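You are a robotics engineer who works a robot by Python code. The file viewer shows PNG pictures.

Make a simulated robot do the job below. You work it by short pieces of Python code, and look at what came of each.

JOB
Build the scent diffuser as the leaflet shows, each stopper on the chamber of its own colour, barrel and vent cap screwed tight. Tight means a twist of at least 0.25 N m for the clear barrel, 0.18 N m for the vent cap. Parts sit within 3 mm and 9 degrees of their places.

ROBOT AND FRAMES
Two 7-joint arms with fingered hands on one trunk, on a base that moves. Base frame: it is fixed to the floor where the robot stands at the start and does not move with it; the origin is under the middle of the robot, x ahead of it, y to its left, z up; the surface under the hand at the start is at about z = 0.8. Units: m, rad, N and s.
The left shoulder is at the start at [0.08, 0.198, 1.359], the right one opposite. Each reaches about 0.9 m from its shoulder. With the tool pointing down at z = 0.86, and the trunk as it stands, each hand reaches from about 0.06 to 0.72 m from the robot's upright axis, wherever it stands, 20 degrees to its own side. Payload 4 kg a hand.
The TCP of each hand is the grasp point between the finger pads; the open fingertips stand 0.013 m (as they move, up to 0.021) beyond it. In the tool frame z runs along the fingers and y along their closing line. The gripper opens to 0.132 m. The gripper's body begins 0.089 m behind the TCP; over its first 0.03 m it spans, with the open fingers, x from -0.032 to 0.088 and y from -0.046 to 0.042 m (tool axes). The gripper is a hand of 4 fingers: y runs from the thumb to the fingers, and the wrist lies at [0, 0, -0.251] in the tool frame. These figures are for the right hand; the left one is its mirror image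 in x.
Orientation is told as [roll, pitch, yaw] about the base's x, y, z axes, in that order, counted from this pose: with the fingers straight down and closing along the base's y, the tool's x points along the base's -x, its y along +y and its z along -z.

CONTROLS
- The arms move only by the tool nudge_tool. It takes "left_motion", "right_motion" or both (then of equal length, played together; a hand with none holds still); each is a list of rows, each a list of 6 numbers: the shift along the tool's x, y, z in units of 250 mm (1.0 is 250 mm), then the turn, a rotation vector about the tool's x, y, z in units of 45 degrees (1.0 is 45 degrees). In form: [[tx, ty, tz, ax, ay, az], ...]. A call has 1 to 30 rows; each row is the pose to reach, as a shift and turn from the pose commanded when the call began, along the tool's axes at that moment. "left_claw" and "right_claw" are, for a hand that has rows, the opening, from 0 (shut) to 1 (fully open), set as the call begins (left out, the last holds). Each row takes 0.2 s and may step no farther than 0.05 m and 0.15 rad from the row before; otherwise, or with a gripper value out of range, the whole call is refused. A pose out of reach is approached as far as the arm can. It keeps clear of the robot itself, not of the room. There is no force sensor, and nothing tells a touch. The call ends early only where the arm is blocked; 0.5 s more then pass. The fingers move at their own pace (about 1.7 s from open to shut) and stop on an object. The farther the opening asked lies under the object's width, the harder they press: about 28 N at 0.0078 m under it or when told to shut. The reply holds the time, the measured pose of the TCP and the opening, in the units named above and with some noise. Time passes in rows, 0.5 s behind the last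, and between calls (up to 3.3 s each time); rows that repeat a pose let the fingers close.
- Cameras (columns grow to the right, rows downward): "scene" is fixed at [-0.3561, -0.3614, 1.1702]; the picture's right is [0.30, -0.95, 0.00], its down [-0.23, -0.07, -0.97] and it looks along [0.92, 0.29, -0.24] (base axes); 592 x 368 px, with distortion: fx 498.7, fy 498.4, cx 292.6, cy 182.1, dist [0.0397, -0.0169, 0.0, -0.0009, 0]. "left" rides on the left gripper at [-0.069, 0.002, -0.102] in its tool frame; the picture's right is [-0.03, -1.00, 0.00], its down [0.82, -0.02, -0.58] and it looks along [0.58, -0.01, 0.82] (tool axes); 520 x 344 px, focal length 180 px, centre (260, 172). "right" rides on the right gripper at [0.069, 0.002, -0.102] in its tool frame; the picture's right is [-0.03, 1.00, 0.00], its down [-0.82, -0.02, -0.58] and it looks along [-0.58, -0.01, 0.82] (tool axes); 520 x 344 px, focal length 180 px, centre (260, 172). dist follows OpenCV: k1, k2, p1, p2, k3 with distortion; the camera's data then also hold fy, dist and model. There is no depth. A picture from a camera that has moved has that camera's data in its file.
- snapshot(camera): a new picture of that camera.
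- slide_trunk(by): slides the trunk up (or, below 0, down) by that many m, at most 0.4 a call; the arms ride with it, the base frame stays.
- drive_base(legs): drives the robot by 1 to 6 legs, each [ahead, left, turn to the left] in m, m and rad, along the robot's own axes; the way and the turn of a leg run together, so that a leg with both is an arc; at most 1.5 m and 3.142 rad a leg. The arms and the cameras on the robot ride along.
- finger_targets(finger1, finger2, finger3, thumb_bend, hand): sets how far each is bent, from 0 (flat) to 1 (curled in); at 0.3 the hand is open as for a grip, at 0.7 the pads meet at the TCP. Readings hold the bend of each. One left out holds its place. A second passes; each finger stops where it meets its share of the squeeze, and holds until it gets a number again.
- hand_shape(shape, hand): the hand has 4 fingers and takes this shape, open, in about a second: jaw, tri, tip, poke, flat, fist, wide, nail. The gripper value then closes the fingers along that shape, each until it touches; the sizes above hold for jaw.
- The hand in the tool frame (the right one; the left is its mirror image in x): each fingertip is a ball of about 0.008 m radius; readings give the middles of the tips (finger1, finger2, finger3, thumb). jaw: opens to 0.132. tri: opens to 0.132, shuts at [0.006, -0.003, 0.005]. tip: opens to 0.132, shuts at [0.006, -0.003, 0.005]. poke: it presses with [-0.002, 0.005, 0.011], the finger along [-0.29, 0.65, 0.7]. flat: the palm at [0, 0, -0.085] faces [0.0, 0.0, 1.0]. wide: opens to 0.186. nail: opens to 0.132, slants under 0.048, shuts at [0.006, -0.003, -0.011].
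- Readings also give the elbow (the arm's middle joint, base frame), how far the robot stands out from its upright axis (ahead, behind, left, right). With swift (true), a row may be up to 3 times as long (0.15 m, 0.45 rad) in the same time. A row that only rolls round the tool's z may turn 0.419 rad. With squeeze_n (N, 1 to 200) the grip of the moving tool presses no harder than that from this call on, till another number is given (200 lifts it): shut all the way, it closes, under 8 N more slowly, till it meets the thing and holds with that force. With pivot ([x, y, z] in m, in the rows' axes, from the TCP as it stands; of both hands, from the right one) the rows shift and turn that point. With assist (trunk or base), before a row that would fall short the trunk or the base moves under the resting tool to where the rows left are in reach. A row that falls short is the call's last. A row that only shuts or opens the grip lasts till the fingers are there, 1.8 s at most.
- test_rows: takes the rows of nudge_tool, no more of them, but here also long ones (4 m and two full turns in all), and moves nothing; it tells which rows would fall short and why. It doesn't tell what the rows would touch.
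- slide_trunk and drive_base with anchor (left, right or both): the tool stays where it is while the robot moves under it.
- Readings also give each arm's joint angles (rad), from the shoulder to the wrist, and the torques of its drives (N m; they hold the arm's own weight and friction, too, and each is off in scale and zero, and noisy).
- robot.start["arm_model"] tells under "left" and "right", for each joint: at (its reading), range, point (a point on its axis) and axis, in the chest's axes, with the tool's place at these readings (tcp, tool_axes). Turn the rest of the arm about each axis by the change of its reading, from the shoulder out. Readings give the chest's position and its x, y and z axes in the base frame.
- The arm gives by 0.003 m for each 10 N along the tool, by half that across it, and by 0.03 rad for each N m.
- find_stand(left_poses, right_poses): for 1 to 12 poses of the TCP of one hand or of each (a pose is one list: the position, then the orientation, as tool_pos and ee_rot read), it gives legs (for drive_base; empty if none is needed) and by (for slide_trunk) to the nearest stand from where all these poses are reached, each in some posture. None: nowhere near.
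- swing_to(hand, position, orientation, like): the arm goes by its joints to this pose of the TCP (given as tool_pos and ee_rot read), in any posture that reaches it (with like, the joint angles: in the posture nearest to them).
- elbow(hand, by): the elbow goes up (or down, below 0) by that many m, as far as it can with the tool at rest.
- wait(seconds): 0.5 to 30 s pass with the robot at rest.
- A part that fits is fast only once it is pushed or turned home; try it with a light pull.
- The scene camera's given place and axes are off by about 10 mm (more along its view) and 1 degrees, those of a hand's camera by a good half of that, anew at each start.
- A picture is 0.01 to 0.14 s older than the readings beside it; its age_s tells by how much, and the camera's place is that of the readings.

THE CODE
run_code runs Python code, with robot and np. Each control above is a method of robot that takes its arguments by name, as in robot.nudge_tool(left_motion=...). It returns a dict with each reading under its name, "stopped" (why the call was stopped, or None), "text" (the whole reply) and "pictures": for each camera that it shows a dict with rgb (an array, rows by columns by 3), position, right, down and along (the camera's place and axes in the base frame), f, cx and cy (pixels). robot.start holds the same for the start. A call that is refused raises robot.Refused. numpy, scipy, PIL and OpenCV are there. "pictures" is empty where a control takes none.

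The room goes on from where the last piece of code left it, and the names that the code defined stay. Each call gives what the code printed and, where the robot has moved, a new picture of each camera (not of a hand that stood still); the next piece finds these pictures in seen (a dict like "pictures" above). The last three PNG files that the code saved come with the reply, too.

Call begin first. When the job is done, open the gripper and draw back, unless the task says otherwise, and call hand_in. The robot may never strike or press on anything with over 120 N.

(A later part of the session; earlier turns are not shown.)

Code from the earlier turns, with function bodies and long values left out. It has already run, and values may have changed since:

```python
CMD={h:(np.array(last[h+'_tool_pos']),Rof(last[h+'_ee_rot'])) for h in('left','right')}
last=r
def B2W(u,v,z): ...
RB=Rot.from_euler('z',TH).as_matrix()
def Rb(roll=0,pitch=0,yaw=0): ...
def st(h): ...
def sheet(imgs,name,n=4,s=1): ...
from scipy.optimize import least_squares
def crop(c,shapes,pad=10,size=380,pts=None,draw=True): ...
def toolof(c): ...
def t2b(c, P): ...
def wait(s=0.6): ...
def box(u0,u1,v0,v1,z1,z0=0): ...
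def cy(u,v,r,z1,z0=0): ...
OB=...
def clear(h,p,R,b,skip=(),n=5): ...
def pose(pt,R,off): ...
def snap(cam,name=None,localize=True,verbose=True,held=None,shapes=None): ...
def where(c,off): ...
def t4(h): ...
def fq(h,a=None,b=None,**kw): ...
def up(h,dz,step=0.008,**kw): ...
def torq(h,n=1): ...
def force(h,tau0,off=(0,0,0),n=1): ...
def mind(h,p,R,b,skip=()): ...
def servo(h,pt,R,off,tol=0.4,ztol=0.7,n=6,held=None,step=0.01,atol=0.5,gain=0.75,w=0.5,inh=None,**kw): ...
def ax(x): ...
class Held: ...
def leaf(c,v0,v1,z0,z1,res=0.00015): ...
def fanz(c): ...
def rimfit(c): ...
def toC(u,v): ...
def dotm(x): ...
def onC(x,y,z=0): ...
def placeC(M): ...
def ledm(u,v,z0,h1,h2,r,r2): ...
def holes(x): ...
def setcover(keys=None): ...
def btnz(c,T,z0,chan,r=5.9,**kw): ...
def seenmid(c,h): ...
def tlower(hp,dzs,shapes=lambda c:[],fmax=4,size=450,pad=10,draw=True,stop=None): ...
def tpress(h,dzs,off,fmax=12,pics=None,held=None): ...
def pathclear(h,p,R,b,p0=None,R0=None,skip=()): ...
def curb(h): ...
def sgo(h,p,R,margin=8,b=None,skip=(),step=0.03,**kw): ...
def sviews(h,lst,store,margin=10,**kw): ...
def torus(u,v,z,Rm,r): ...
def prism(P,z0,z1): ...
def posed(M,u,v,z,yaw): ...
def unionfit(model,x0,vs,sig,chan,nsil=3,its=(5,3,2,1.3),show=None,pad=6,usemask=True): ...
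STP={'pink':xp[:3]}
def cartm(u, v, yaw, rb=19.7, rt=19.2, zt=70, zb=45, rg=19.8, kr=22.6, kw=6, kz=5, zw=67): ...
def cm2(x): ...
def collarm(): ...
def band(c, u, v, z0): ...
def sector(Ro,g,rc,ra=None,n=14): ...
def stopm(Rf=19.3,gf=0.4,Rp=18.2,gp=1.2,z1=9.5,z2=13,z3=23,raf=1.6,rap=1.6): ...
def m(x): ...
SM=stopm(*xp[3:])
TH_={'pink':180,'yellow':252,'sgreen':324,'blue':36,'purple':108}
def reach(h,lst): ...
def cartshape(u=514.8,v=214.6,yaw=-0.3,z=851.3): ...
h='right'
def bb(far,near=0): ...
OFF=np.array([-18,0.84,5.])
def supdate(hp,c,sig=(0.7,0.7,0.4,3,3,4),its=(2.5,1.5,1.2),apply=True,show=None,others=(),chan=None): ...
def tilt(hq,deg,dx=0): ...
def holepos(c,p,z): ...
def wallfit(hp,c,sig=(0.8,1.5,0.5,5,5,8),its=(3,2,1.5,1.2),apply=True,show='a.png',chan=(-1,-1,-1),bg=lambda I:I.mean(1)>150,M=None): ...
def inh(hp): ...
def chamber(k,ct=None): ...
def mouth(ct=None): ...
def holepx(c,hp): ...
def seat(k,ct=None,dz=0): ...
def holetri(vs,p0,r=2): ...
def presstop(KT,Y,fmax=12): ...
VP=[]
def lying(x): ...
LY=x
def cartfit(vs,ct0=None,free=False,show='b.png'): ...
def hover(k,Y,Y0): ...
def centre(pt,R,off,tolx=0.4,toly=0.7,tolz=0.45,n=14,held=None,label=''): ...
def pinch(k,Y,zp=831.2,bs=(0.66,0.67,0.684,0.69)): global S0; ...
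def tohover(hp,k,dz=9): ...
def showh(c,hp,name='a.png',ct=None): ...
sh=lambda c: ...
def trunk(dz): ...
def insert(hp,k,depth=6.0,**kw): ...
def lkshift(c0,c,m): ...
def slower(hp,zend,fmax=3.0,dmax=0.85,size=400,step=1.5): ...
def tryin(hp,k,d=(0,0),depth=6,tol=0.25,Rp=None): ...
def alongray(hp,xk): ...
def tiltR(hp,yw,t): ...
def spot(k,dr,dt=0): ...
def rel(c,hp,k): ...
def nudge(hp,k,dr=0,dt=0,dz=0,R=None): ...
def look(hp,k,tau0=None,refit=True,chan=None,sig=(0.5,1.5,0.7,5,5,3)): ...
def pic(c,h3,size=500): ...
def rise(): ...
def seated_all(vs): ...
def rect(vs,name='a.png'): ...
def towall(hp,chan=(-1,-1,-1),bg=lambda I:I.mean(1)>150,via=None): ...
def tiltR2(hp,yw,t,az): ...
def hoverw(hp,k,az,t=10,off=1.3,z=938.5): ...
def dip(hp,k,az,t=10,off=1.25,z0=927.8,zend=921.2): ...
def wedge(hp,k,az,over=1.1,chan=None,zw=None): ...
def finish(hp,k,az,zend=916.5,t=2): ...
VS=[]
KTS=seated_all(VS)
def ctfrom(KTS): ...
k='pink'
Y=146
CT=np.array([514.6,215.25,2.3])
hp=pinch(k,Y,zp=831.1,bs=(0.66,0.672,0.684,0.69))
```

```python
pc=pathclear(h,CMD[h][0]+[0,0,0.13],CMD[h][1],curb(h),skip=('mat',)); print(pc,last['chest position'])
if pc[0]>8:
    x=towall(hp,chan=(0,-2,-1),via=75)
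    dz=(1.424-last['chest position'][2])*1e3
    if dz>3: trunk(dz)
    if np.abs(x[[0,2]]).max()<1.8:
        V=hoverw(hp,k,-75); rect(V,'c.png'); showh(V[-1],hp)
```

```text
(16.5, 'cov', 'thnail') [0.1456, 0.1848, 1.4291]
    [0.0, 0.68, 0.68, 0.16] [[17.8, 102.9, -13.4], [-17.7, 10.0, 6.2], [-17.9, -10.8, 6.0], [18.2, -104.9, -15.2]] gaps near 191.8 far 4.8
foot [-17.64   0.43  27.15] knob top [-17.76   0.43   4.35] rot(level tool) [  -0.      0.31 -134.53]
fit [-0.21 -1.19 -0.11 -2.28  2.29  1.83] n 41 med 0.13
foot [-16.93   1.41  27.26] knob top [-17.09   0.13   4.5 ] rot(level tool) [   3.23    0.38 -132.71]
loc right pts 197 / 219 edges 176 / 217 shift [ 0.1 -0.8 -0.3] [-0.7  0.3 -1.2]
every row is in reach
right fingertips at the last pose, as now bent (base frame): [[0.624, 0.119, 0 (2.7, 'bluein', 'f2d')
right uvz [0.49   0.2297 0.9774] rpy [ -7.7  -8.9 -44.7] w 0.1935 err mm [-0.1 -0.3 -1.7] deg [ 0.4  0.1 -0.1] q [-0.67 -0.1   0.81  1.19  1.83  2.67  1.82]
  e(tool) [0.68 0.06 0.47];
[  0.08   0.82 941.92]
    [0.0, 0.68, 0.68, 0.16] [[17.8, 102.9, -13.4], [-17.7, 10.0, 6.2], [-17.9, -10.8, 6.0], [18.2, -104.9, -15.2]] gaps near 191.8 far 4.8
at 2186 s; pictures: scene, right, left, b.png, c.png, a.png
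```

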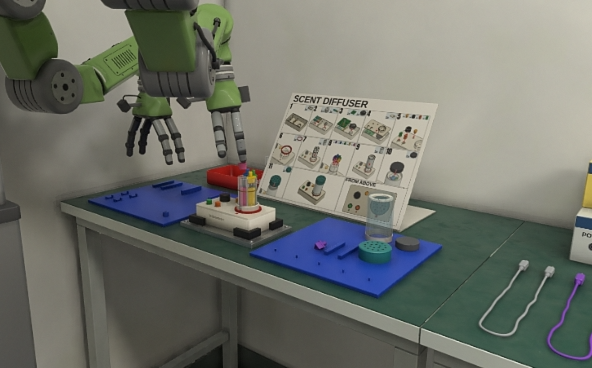

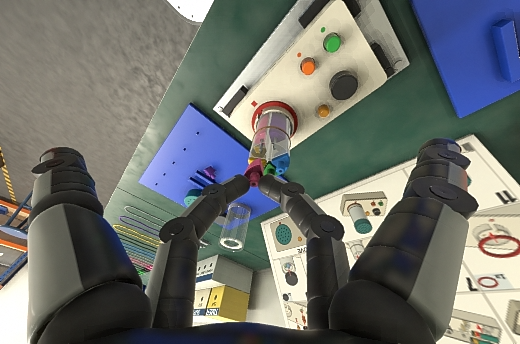

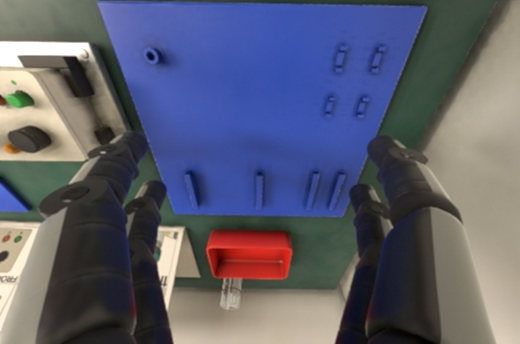

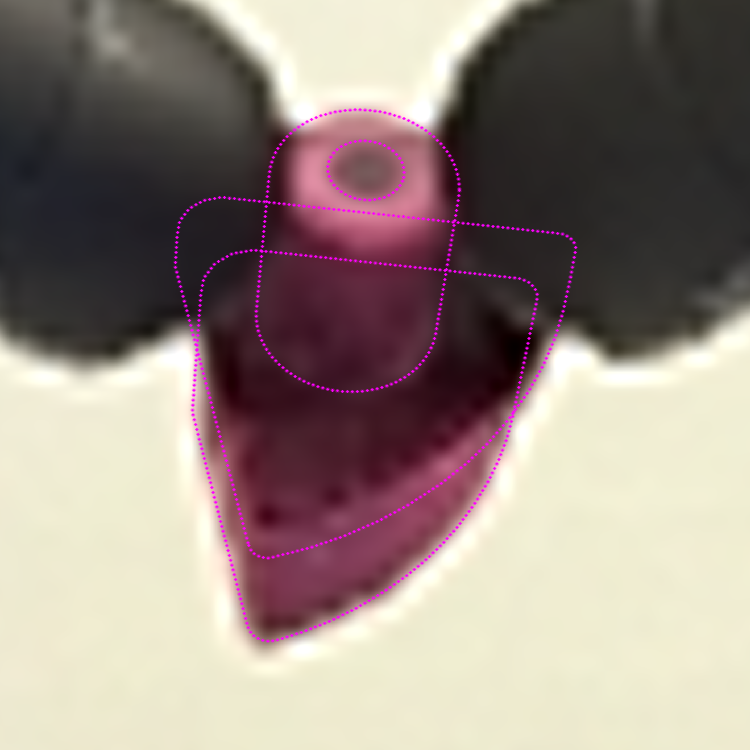

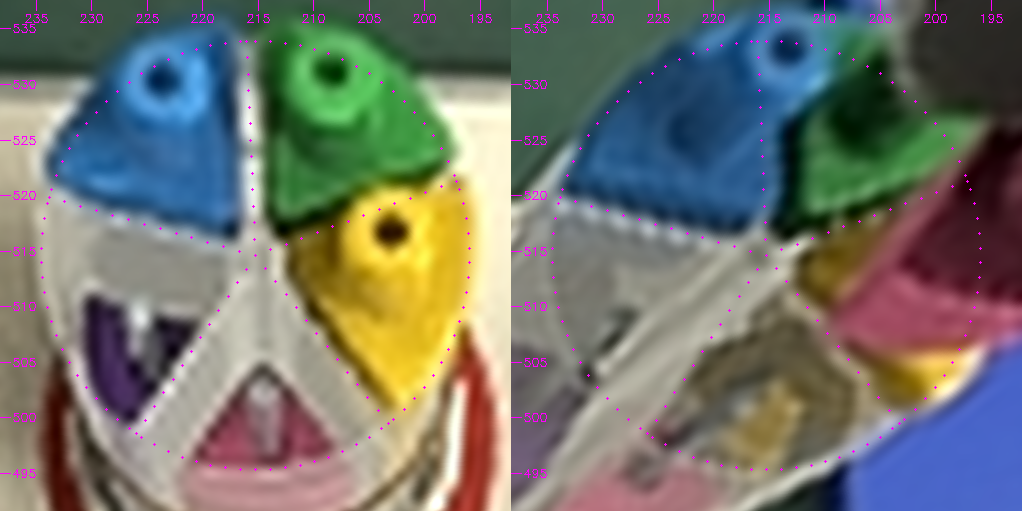

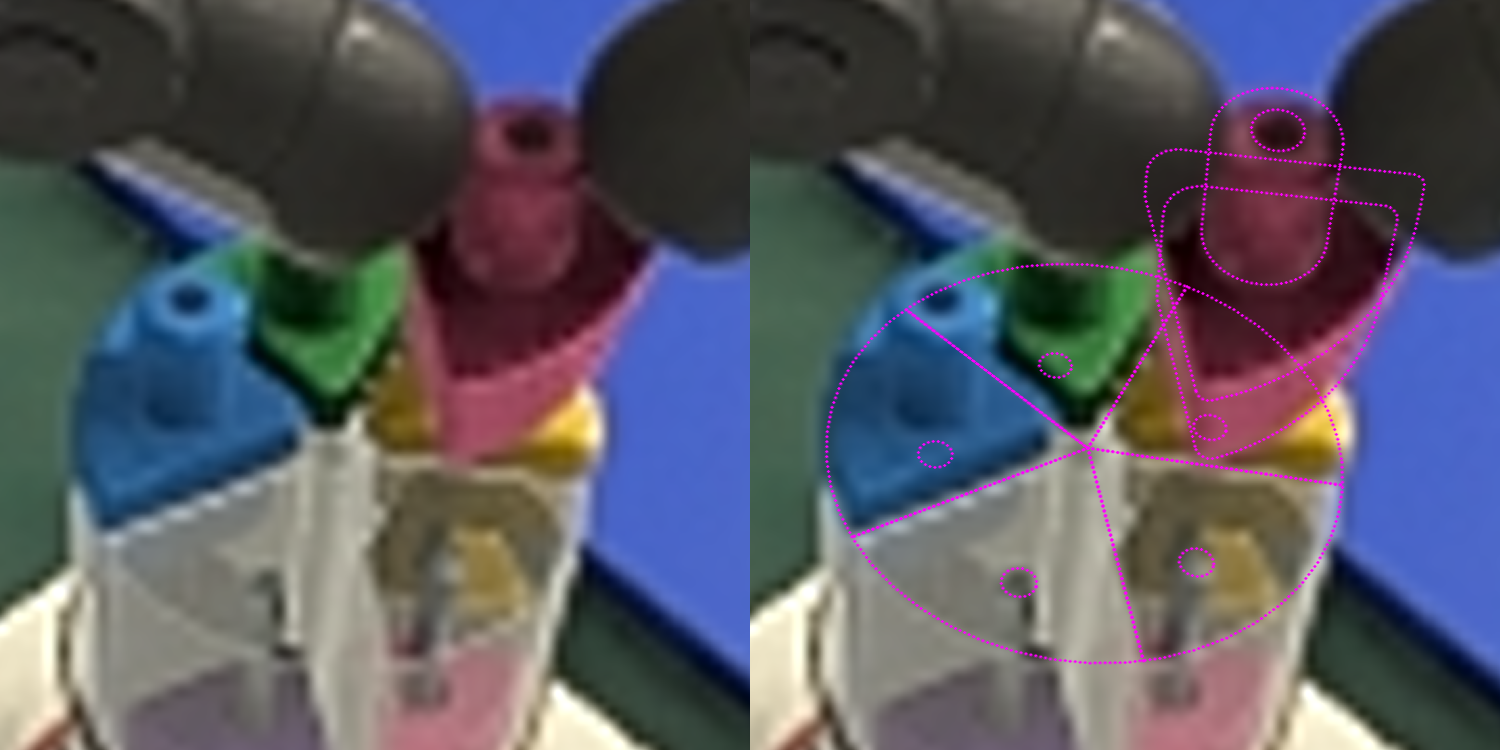

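```python
CT=np.array([514.7,215.25,2.2]); PCH=[(1,-1,0)]*3+[(-1,-1,-1)]
c=dip(hp,k,-75,zend=922.3)
if c.get('good',True) and rel(c,hp,k)[2]<923.2:
    c,h3=wedge(hp,k,-75,chan=PCH,zw=max(922.4,rel(c,hp,k)[2]))
```

```text
e(tool) [-0.83  0.03  0.89];  e(tool) [ 0.25 -0.47  0.52];  e(tool) [ 0.17 -0.14  0.05];
[ -0.11   1.19 927.74]
dz 1.4 F [ 0.5  0.2 -0.3] px [0. 0.] part at [503.17 213.64 926.42] rot [   9.23    2.47 -177.49]
dz 1.4 F [-0.3 -0.3 -0.3] px [ 0.1 -0.1] part at [503.25 214.04 924.87] rot [   9.31    2.41 -177.48]
dz 1.3 F [-0.3 -0.4  0.3] px [0.1 0. ] part at [503.77 213.2  923.86] rot [   9.26    2.44 -177.48]
dz 0.7 F [-0.3 -0.5 -0.2] px [0. 0.] part at [503.68 213.17 923.84] rot [   9.26    2.44 -177.46]
dz 0.7 F [-0.2  0.3  0.5] px [0.  0.1] part at [503.33 213.37 922.67] rot [   9.31    2.44 -177.48]
[ -0.06   1.44 922.67]
    [0.0, 0.68, 0.68, 0.16] [[17.8, 102.9, -13.4], [-17.7, 10.0, 6.2], [-17.9, -10.8, 6.0], [18.2, -104.9, -15.2]] gaps near 191.8 far 4.8
  slide [  0.46  -1.06 924.02]
  trunk [  0.37  -1.25 922.41]
fit [ 0.43  0.61 -0.03  1.67 -0.62 -0.57] n 45 med 0.2
rel cmd [  0.37  -1.25 922.42] rel fit [  0.8   -0.63 922.47] part at [502.38 215.41 922.47] rot [  10.9     1.95 -178.16]
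    [0.0, 0.68, 0.68, 0.16] [[17.8, 102.9, -13.4], [-17.7, 10.0, 6.2], [-17.9, -10.8, 6.0], [18.2, -104.9, -15.2]] gaps near 191.8 far 4.8
at 2199 s; pictures: scene, right, left, a.png, c.png, b.png
```

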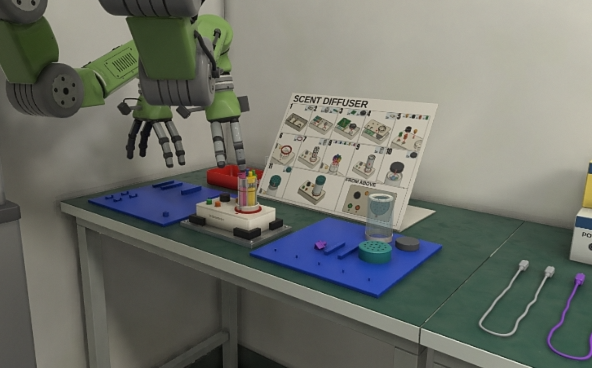

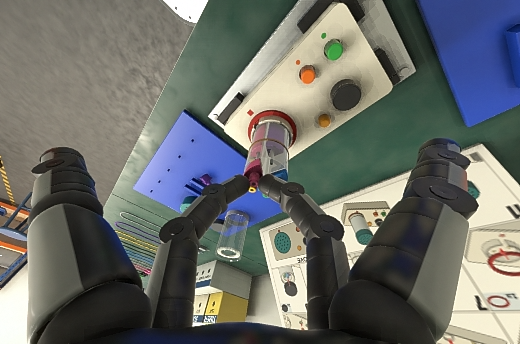

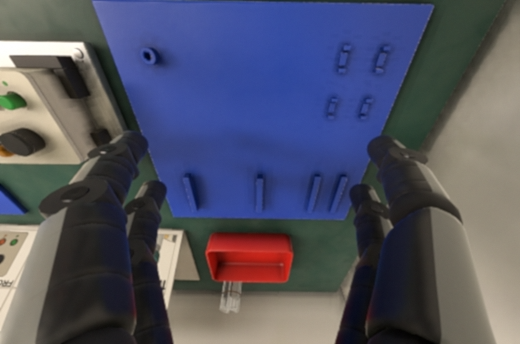

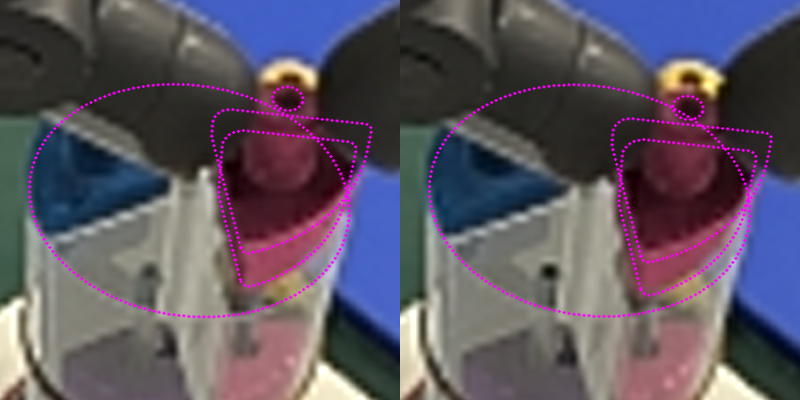

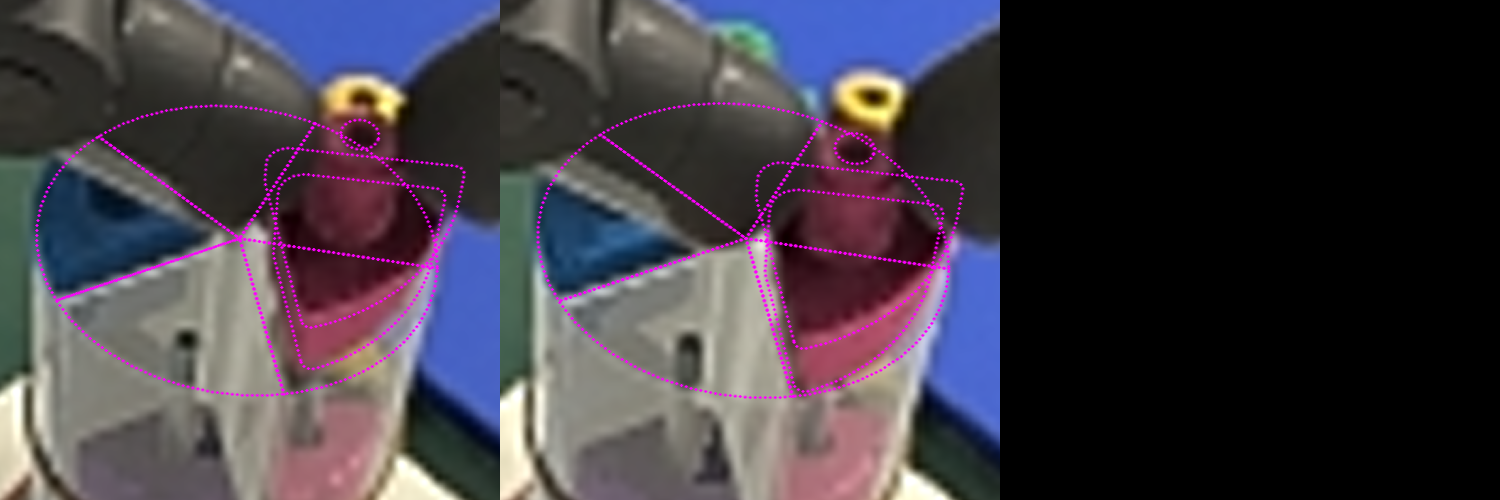

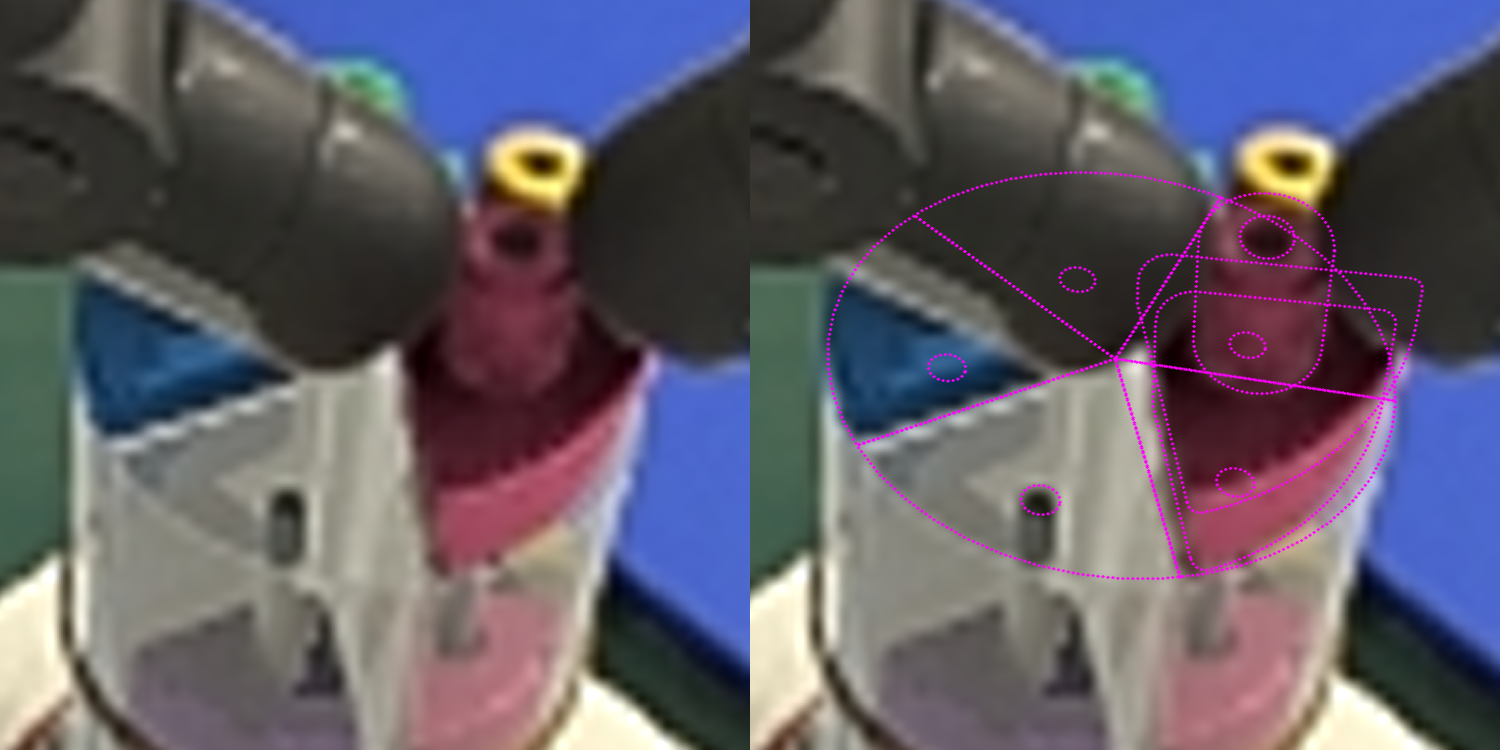

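```python
c=slower(hp,918.6,step=1.0,dmax=0.6,fmax=2.8); print(rel(c,hp,k)); t4(h); showh(c,hp,'c.png')
if c['in']: c=finish(hp,k,-75)
```

```text
dz 1.0 F [ 0.2  0.4 -0.5] px [0.2 0. ] part at [502.6  215.4  921.42] rot [   9.23    2.45 -177.49]
dz 1.0 F [ 0.9  0.4 -1.3] px [ 0.  -0.1] part at [502.91 215.75 920.42] rot [   9.26    2.45 -177.47]
dz 1.0 F [ 0.9  0.9 -0.7] px [0.1 0. ] part at [502.62 215.69 919.22] rot [   9.27    2.46 -177.48]
dz 0.6 F [ 0.2  0.2 -0. ] px [0.  0.1] part at [502.77 215.89 918.87] rot [   9.27    2.46 -177.49]
[  0.39  -1.1  918.87]
    [0.0, 0.68, 0.68, 0.16] [[17.8, 102.9, -13.4], [-17.7, 10.0, 6.2], [-17.9, -10.8, 6.0], [18.2, -104.9, -15.2]] gaps near 191.8 far 4.8
clear (1.2, 'bluein', 'f2d') (-1.0, 'bluein', 'f2d')
[ -0.14   0.55 918.29]
dz 1.2 F [ 0.1 -0.  -0.4] px [-0.1  0.1] part at [503.79 214.51 917.49] rot [   1.91    0.57 -177.72]
dz 1.0 F [0.2 0.1 0.1] px [0.1 0. ] part at [503.07 214.22 915.98] rot [   1.89    0.61 -177.7 ]
[  0.16   0.58 915.98]
    [0.0, 0.68, 0.68, 0.16] [[17.8, 102.9, -13.4], [-17.7, 10.0, 6.2], [-17.9, -10.8, 6.0], [18.2, -104.9, -15.2]] gaps near 191.8 far 4.8
    [0.0, 0.66, 0.66, 0.16] [[17.8, 102.9, -13.4], [-18.4, 13.2, 6.3], [-17.8, -13.3, 4.9], [17.9, -104.1, -14.1]] gaps near 191.0 far 10.5
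at 2211 s; pictures: scene, right, left, c.png, a.png, b.png
```

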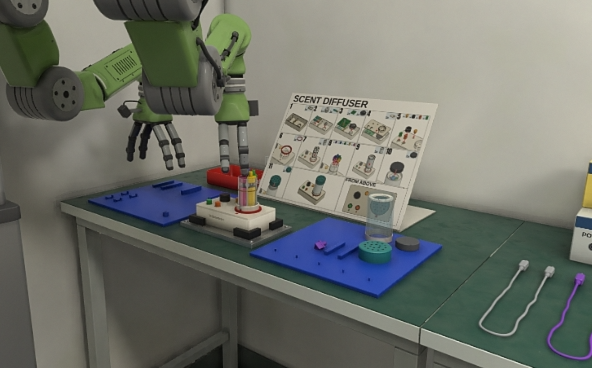

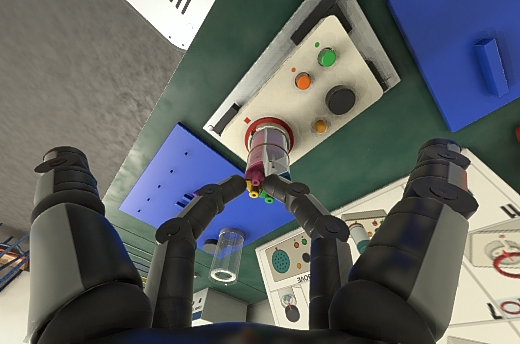

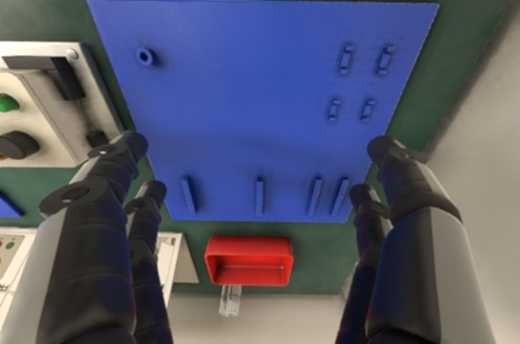

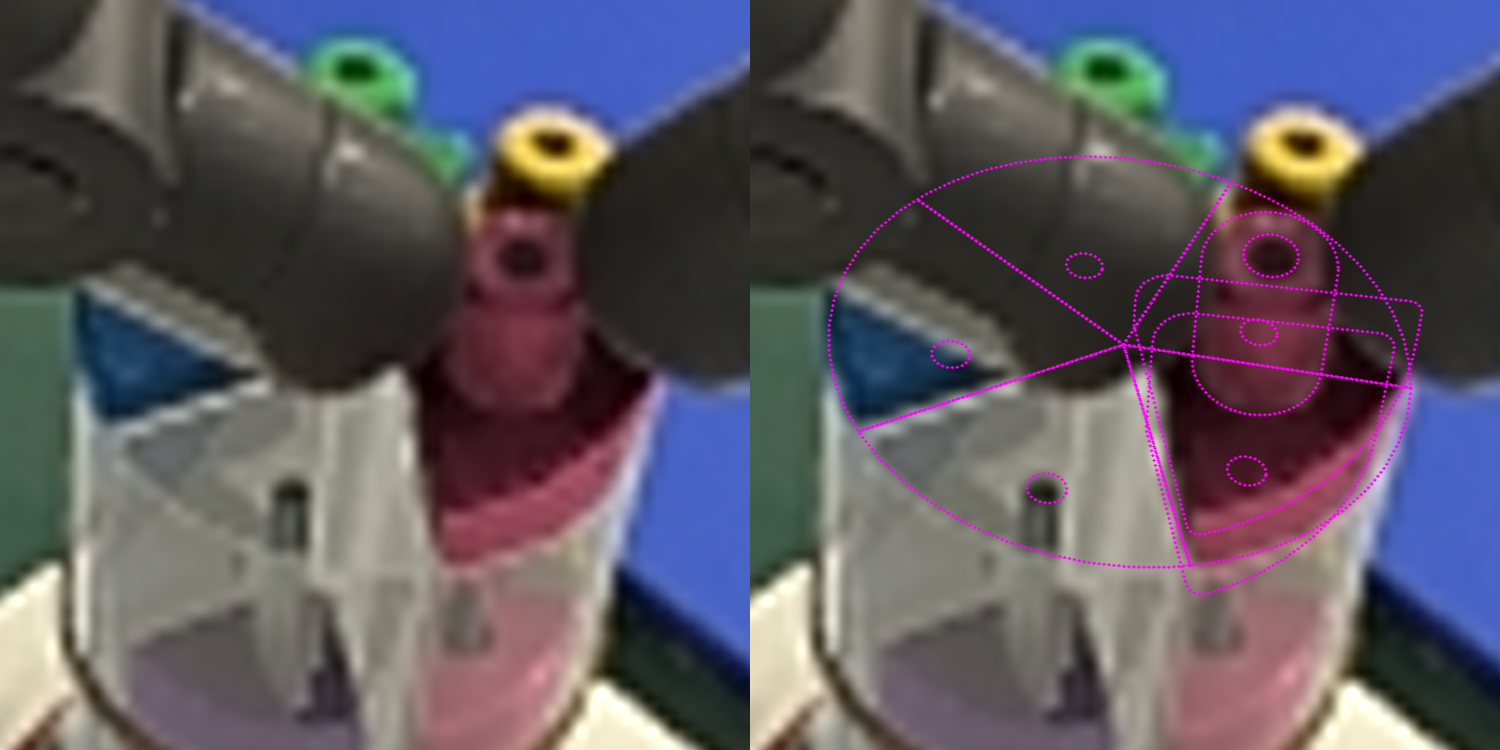

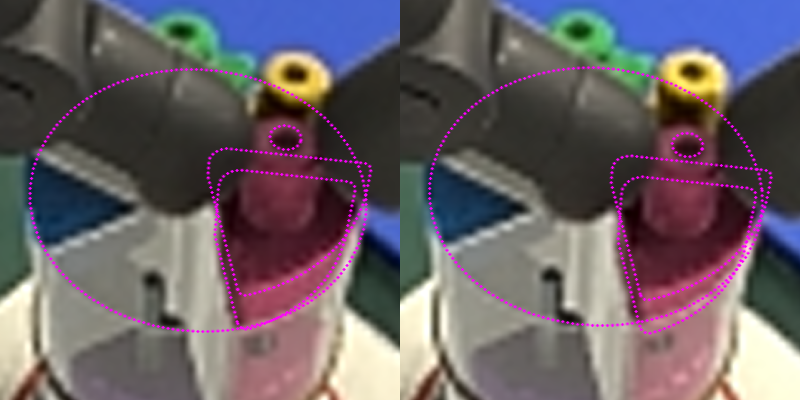

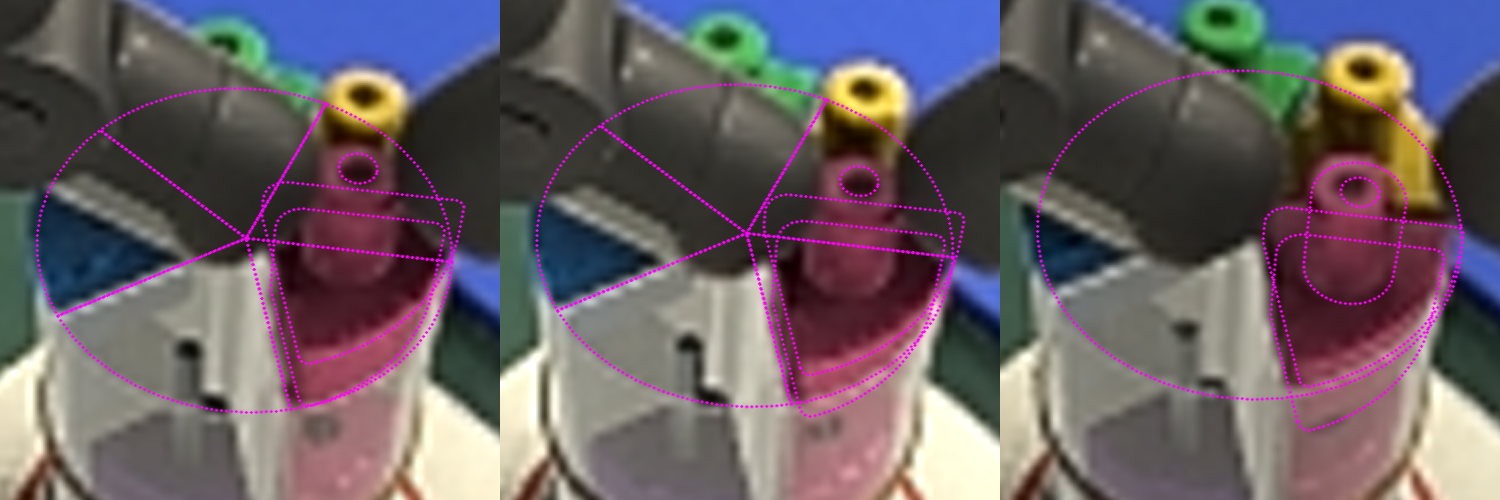

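```python
rise(); FILLED=['blue','sgreen','yellow','pink']
VS=[]
sviews(h,[((0.505,0.215,0.99),(0,0,-50)),((0.52,0.215,0.985),(0,0,0)),((0.515,0.225,0.985),(0,0,60))],VS,verbose=False)
KTS=seated_all(VS); x=ctfrom(KTS); print(x); CT=x[:3]; rect(VS,'b.png')
OB['mat']=box(380,900,-400,720,808)
for i,vv in enumerate((80,40,0,-40,-80)): OB['pin%d'%i]=cy(457,vv,3,816)
k='purple'
Rm=lying(LY)[1]; mid=LY[:3]+Rm.apply([0,0,10.9]); print(mid)
Y=LY[3]-90
clear(h,*pose((mid[0],mid[1],818.6),Rb(0,0,Y),OFF),bb(0.59),skip=('purple',))
clear(h,*pose((511,52,818.6),Rb(0,0,90),OFF),bb(0.59),skip=('purple',))
clear(h,*pose((500,52,817),Rb(0,62,180),OFF),bb(0.64),skip=('purple',))
clear(h,*pose((500,52,830),Rb(0,-24,0),OFF),bb(0.64),skip=('purple',))
print(reach(h,[(B2W(0.52,0.03,0.93),Rb(0,0,-20)),pose((mid[0],mid[1],880),Rb(0,0,Y),OFF),pose((mid[0],mid[1],818.6),Rb(0,0,Y),OFF)])[:150])
print(reach(h,[pose((500,52,900),Rb(0,0,90),OFF),pose((500,52,900),Rb(0,30,150),OFF),pose((500,52,870),Rb(0,62,180),OFF),pose((500,52,817),Rb(0,62,180),OFF)])[:200])
```

```text
chest [0.1449, 0.1858, 1.4259]
blue [524.54 222.37 936.15] nominal 523.74 222.36
sgreen [524.64 208.56 936.3 ] nominal 524.26 208.85
yellow [511.47 203.98 935.94] nominal 511.57 204.18
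pink [503.06 214.85 935.99] nominal 503.21 214.81
[514.9587 215.2305   1.2083   0.317 ]
[520.4965  31.7648 815.5066]
clear [(0.4, 'mat', 'f2nail'), (6.1, 'railA', 'f2d'), (20.3, 'pin1', 'f3m'), (26.1, 'pin0', 'thd'), (29.2, 'barrel', 'f1d')]
clear [(0.4, 'mat', 'f2nail'), (15.8, 'barrel', 'thd'), (16.2, 'pin1', 'f2d'), (25.7, 'pin0', 'f2m'), (35.0, 'railA', 'f3d')]
clear [(1.0, 'mat', 'f2d'), (8.4, 'railA', 'f2m'), (8.7, 'cov', 'thnail'), (12.0, 'wR', 'thnail'), (13.3, 'pin2', 'f2m')]
clear [(-0.2, 'fixN', 'f1d'), (-0.2, 'fixR', 'f1d'), (10.3, 'pin3', 'thd'), (12.5, 'cov', 'f1nail'), (12.5, 'mat', 'f2nail')]
every row is in reach
right fingertips at the last pose, as now bent (base frame): [[0.606, -0.169, 0.838], [0.513, -0.144, 0.819], [0.489, -0.127, 0.
every row is in reach
right fingertips at the last pose, as now bent (base frame): [[0.457, -0.208, 0.858], [0.486, -0.123, 0.818], [0.495, -0.096, 0.818], [0.524, -0.012, 0.86]]
at 2220 s; pictures: scene, right, left, b.png
```

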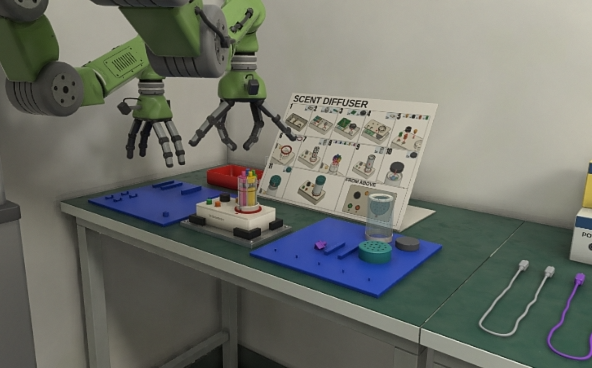

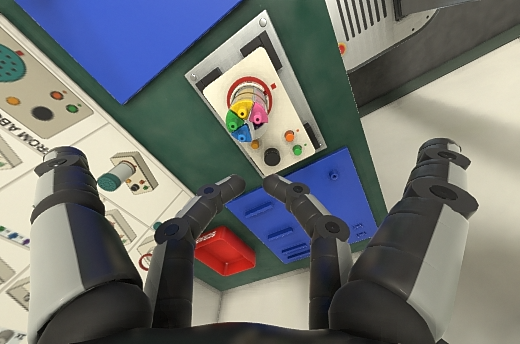

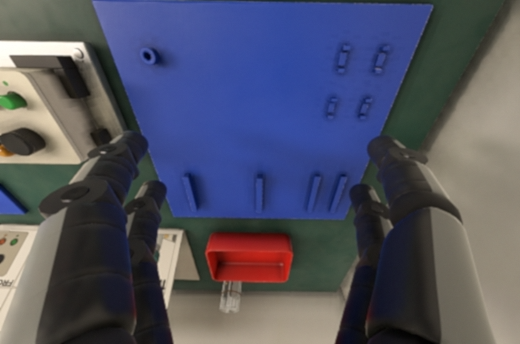

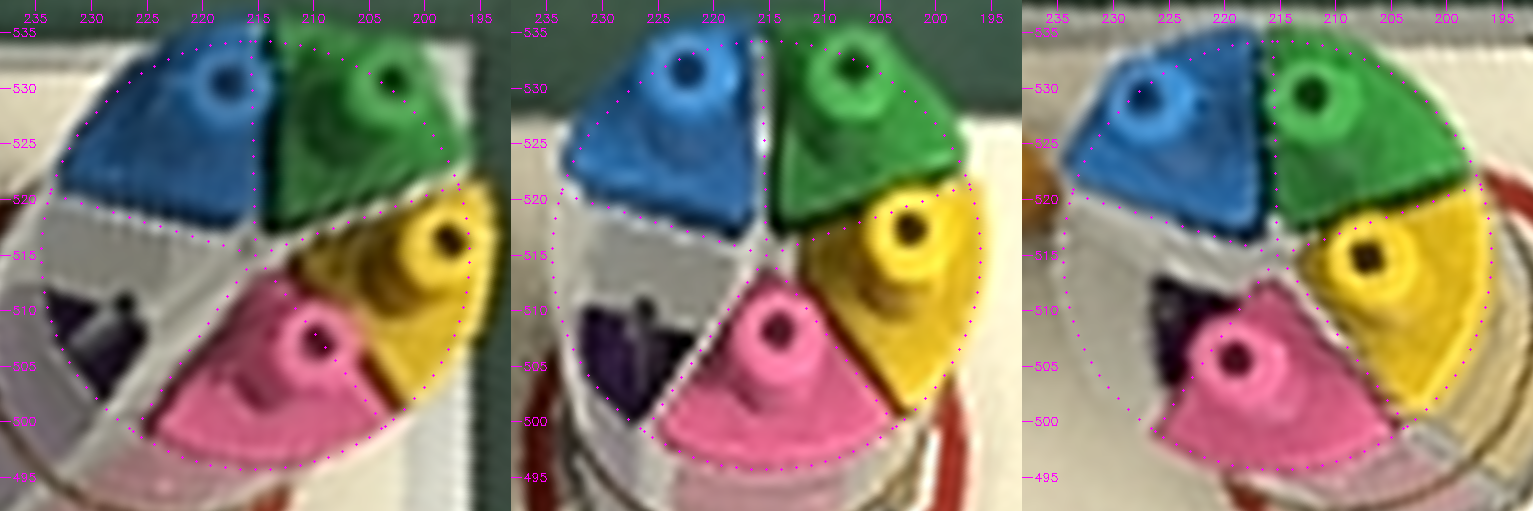

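```python
fq(h,a=0,b=0.585)
sgo(h,B2W(0.52,0.05,0.96),Rb(0,0,-20),margin=15)
VP2=[]
for yy,z in ((-40,885),(-75,870),(Y,845)):
    r=sgo(h,*pose((mid[0],mid[1],z),Rb(0,0,yy),OFF),margin=10)
    if r is None: print('skip',yy); continue
    wait(0.6); VP2.append(snap(h))
x=unionfit(lambda x:lying(x)[0],LY,VP2,[3,3,1.5,8,4,12],(1,-0.5,-0.2),its=(3,2,1.3),show='a.png')
x=unionfit(lambda x:lying(x)[0],x,VP2+VP,[3,3,1.5,8,4,12],(1,-0.5,-0.2),its=(2,1.3)); print(np.vstack(lying(x)[0]).min(0)); LY2=x; st(h); t4(h)
```

```text
[0.0, 0.63, 0.63, 0.17] [[17.8, 102.9, -13.4], [-18.7, 18.2, 6.0], [-19.0, -20.0, 6.3], [18.0, -102.8, -13.4]] gaps near 189.7 far 22.2
loc right pts 19 / 23 edges 265 / 328 shift [-0.7  0.4  0.3] [-0.6 -0.1 -0.9]
loc right pts 33 / 37 edges 0 / 0 shift [ 0.  -0.  -0.4] [ 0.1 -0.1 -0.2]
loc right pts 16 / 17 edges 45 / 45 shift [-0.3 -0.2 -0.3] [ 0.  -0.3  0. ]
fit [509.91  35.29 814.71 -19.13   4.3  -21.01] n 125 med 0.23
fit [509.86  35.22 814.88 -17.98   4.77 -20.26] n 312 med 0.27
[507.3149  20.4476 807.1516]
right uvz [0.5234 0.0523 0.8509] rpy [  -0.1    0.2 -107.6] w 0.1917 err mm [-1.7  3.2  0.9] deg [ 0.3  0.  -0.1] q [-0.08 -0.11  0.39  1.38  2.46  2.04  2.83]
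    [0.0, 0.58, 0.58, 0.14] [[17.8, 102.9, -13.4], [-18.4, 27.3, 5.2], [-18.5, -27.2, 6.1], [18.0, -102.8, -13.4]] gaps near 189.7 far 38.5
at 2231 s; pictures: scene, right, a.png
```

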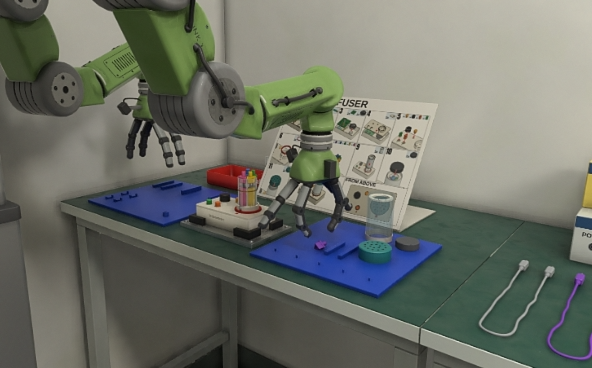

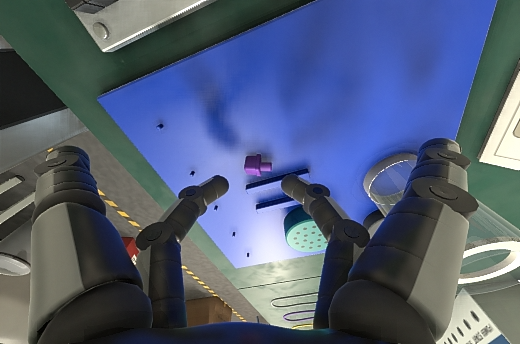

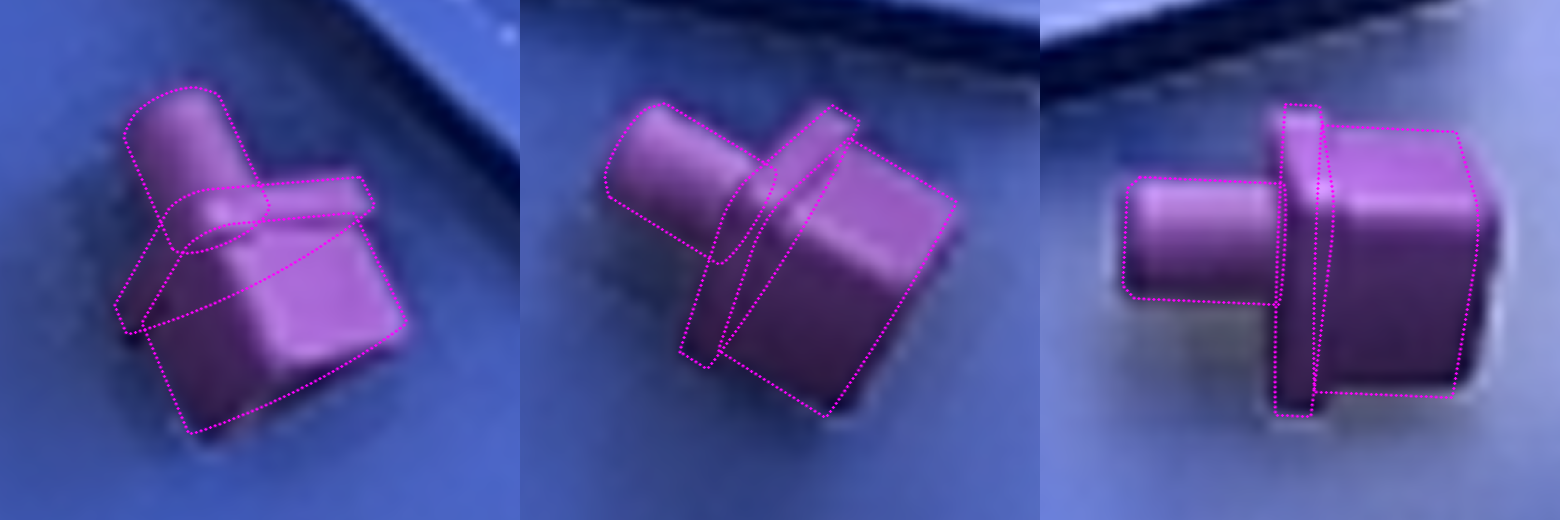

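```python
Rm=lying(LY2)[1]; mid=LY2[:3]+Rm.apply([0,0,11.1]); az=LY2[3]; Y=az-90
mid[:2]+=0.7*np.array([-np.sin(np.radians(az)),np.cos(np.radians(az))]); R=Rb(0,0,Y); S0=lying(LY2)[0]
c=servo(h,(mid[0],mid[1],830),R,OFF,tol=1,ztol=1,n=3)
c=centre((mid[0],mid[1],821),R,OFF,tolx=0.45,toly=0.9,tolz=0.8)
fq(h,b=0.6); tau0=torq(h,2)
for dz in (1.4,0.8,0.5):
    z=where(c,OFF)[2]
    if z<818.5: break
    trunk(-min(dz+0.3,z-818.2)); wait(0.5); c=snap(h,verbose=False); print(np.round(where(c,OFF)-[mid[0],mid[1],0],2),np.round(force(h,tau0,OFF),1))
ims=[crop(c,S0,size=500,pad=14)]
p_,R_=toolof(c); hl=Held(h,SM,(1,-0.5,-0.2),c,LY2[:3]); hl.R=R_.T@RB@Rm.as_matrix()
for b in (0.612,0.624,0.634,0.644):
    fq(h,b=b); c=snap(h,verbose=False); ims.append(crop(c,S0,size=500,pad=14))
trunk(4); wait(0.8); c=snap(h,held=hl.mask()); t4(h)
ims.append(crop(c,[t2b(c,P) for P in hl.pts()[:3]],size=500,pad=14)); sheet(ims,'a.png',3)
```

```text
servo err [-3.58  3.06  1.5 ] [ 0.26  0.12 -0.01]
  servo err [-0.06 -1.21 -0.13] [ 0.28  0.14 -0.07]
  servo err [ 0.24  0.45 -0.36] [ 0.24  0.2  -0.03]
  e(tool) [ 0.36  1.26 -1.23];  e(tool) [0.19 0.9  0.68];  e(tool) [-0.2  -0.39  0.22];
    [0.0, 0.6, 0.6, 0.15] [[17.8, 102.9, -13.4], [-18.9, 24.6, 4.7], [-18.4, -25.3, 6.2], [18.0, -102.8, -13.4]] gaps near 189.7 far 33.9
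[ -0.54  -0.63 819.22] [0.1 0.6 0.2]
[ -0.16   0.57 818.17] [ 0.   0.2 -0.1]
    [0.0, 0.61, 0.61, 0.15] [[17.8, 102.9, -13.4], [-18.5, 23.1, 5.0], [-17.8, -24.0, 6.0], [18.1, -103.9, -13.4]] gaps near 190.8 far 31.1
    [0.0, 0.62, 0.62, 0.16] [[17.8, 102.9, -13.4], [-17.9, 20.6, 4.8], [-17.8, -21.8, 5.7], [17.2, -102.8, -12.8]] gaps near 189.7 far 26.4
    [0.0, 0.63, 0.63, 0.16] [[17.8, 102.9, -13.4], [-17.7, 19.7, 4.4], [-18.2, -20.0, 5.8], [17.2, -102.8, -12.8]] gaps near 189.7 far 23.7
    [0.0, 0.63, 0.64, 0.16] [[17.8, 102.9, -13.4], [-18.0, 18.7, 5.1], [-18.1, -17.1, 5.7], [17.2, -102.8, -12.8]] gaps near 189.7 far 19.8
loc right pts 2 / 3 edges 25 / 25 shift [-0.4  0.3 -0.6] [ 0.2 -0.3  0. ]
    [0.0, 0.63, 0.64, 0.17] [[17.8, 102.9, -13.4], [-18.0, 18.7, 5.1], [-18.1, -17.1, 5.7], [17.2, -102.8, -12.8]] gaps near 189.7 far 19.8
at 2247 s; pictures: scene, right, a.png
```

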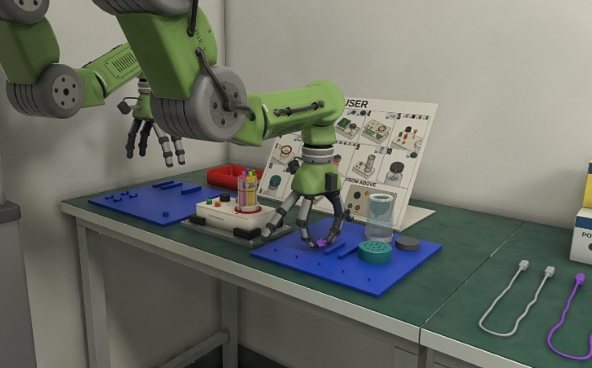

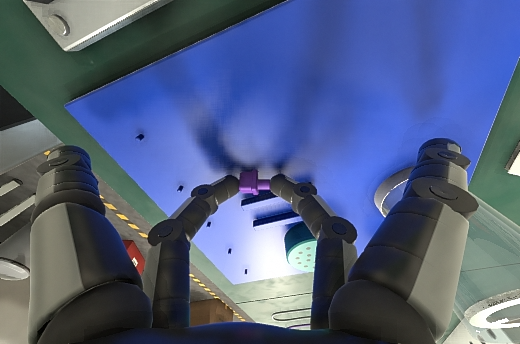

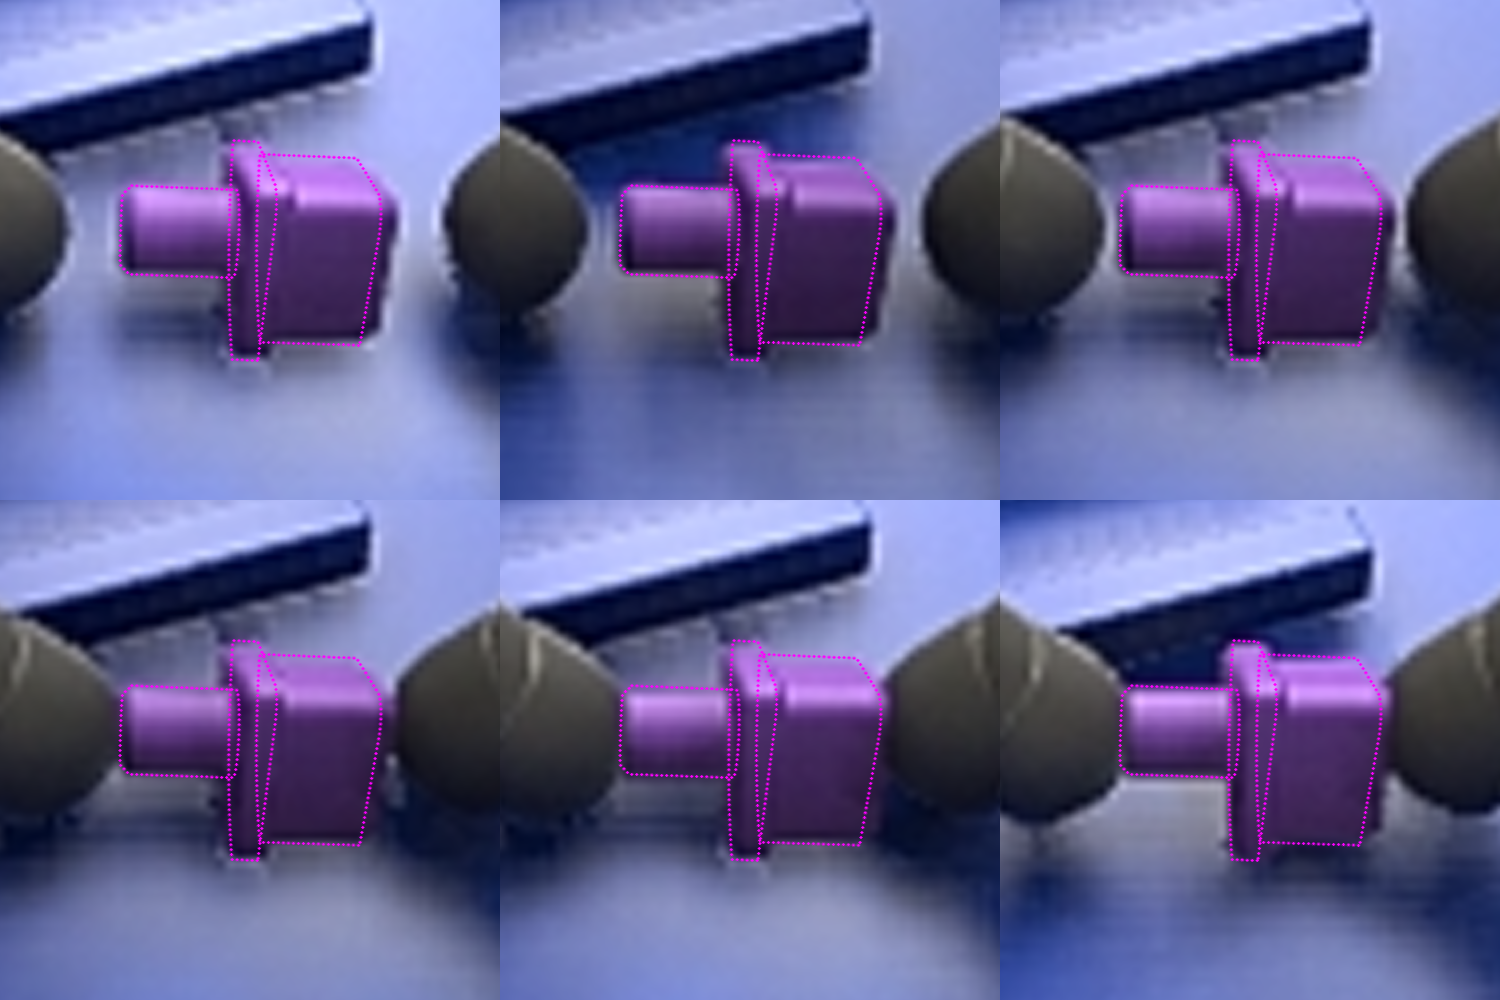

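```python
OB.pop('purple')
up(h,28,step=0.008)
tgt=(511,50)
for yy in (-40,25,90):
    r=sgo(h,*pose((*tgt,852),Rb(0,0,yy),OFF),margin=6,step=0.015,astep=0.08)
    if r is None: print('fail',yy); break
if r:
    R=Rb(0,0,90); c=servo(h,(*tgt,824),R,OFF,held=hl.mask(),tol=1.5,ztol=1,n=3,step=0.008); t4(h)
    ims=[crop(c,[t2b(c,P) for P in hl.pts()[:3]],size=500,pad=14)]
    tau0=torq(h,2)
    for i in range(4):
        z=where(c,OFF)[2]
        if z<818.9: break
        trunk(-min(2.5,z-818.5)); wait(0.5); c=snap(h,verbose=False,held=hl.mask()); print(np.round(where(c,OFF),2),np.round(force(h,tau0,OFF),1))
    ims.append(crop(c,[t2b(c,P) for P in hl.pts()[:3]],size=500,pad=14))
    fq(h,b=0.615); fq(h,b=0.6); c=snap(h,verbose=False); ims.append(crop(c,[t2b(c,P) for P in hl.pts()[:3]],size=500,pad=14)); sheet(ims,'a.png',3)
    foot=where(c,hl.o); print(foot); VP3=[c]
```

```text
servo err [ 1.82  0.22 -1.11] [ 0.09  0.   -0.33]
  servo err [0.69 0.16 0.42] [ 0.05  0.02 -0.28]
    [0.0, 0.63, 0.64, 0.17] [[17.8, 102.9, -13.4], [-18.0, 18.7, 5.1], [-18.1, -17.1, 5.7], [17.2, -102.8, -12.8]] gaps near 189.7 far 19.8
[511.36  50.08 821.43] [ 0.1  0.1 -0.3]
[511.72  50.73 819.54] [-0.1 -0.1 -0.4]
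[511.31  50.49 818.65] [-0.2 -0.2  0.9]
    [0.0, 0.61, 0.61, 0.15] [[17.8, 102.9, -13.4], [-18.2, 22.9, 5.7], [-18.4, -23.2, 5.9], [17.2, -102.8, -12.8]] gaps near 189.7 far 30.1
    [0.0, 0.6, 0.6, 0.15] [[17.8, 102.9, -13.4], [-18.5, 24.3, 6.6], [-18.3, -24.4, 6.3], [17.2, -102.8, -12.8]] gaps near 189.7 far 32.7
[522.0929  51.1876 816.7667]
at 2271 s; pictures: scene, right, left, a.png
```

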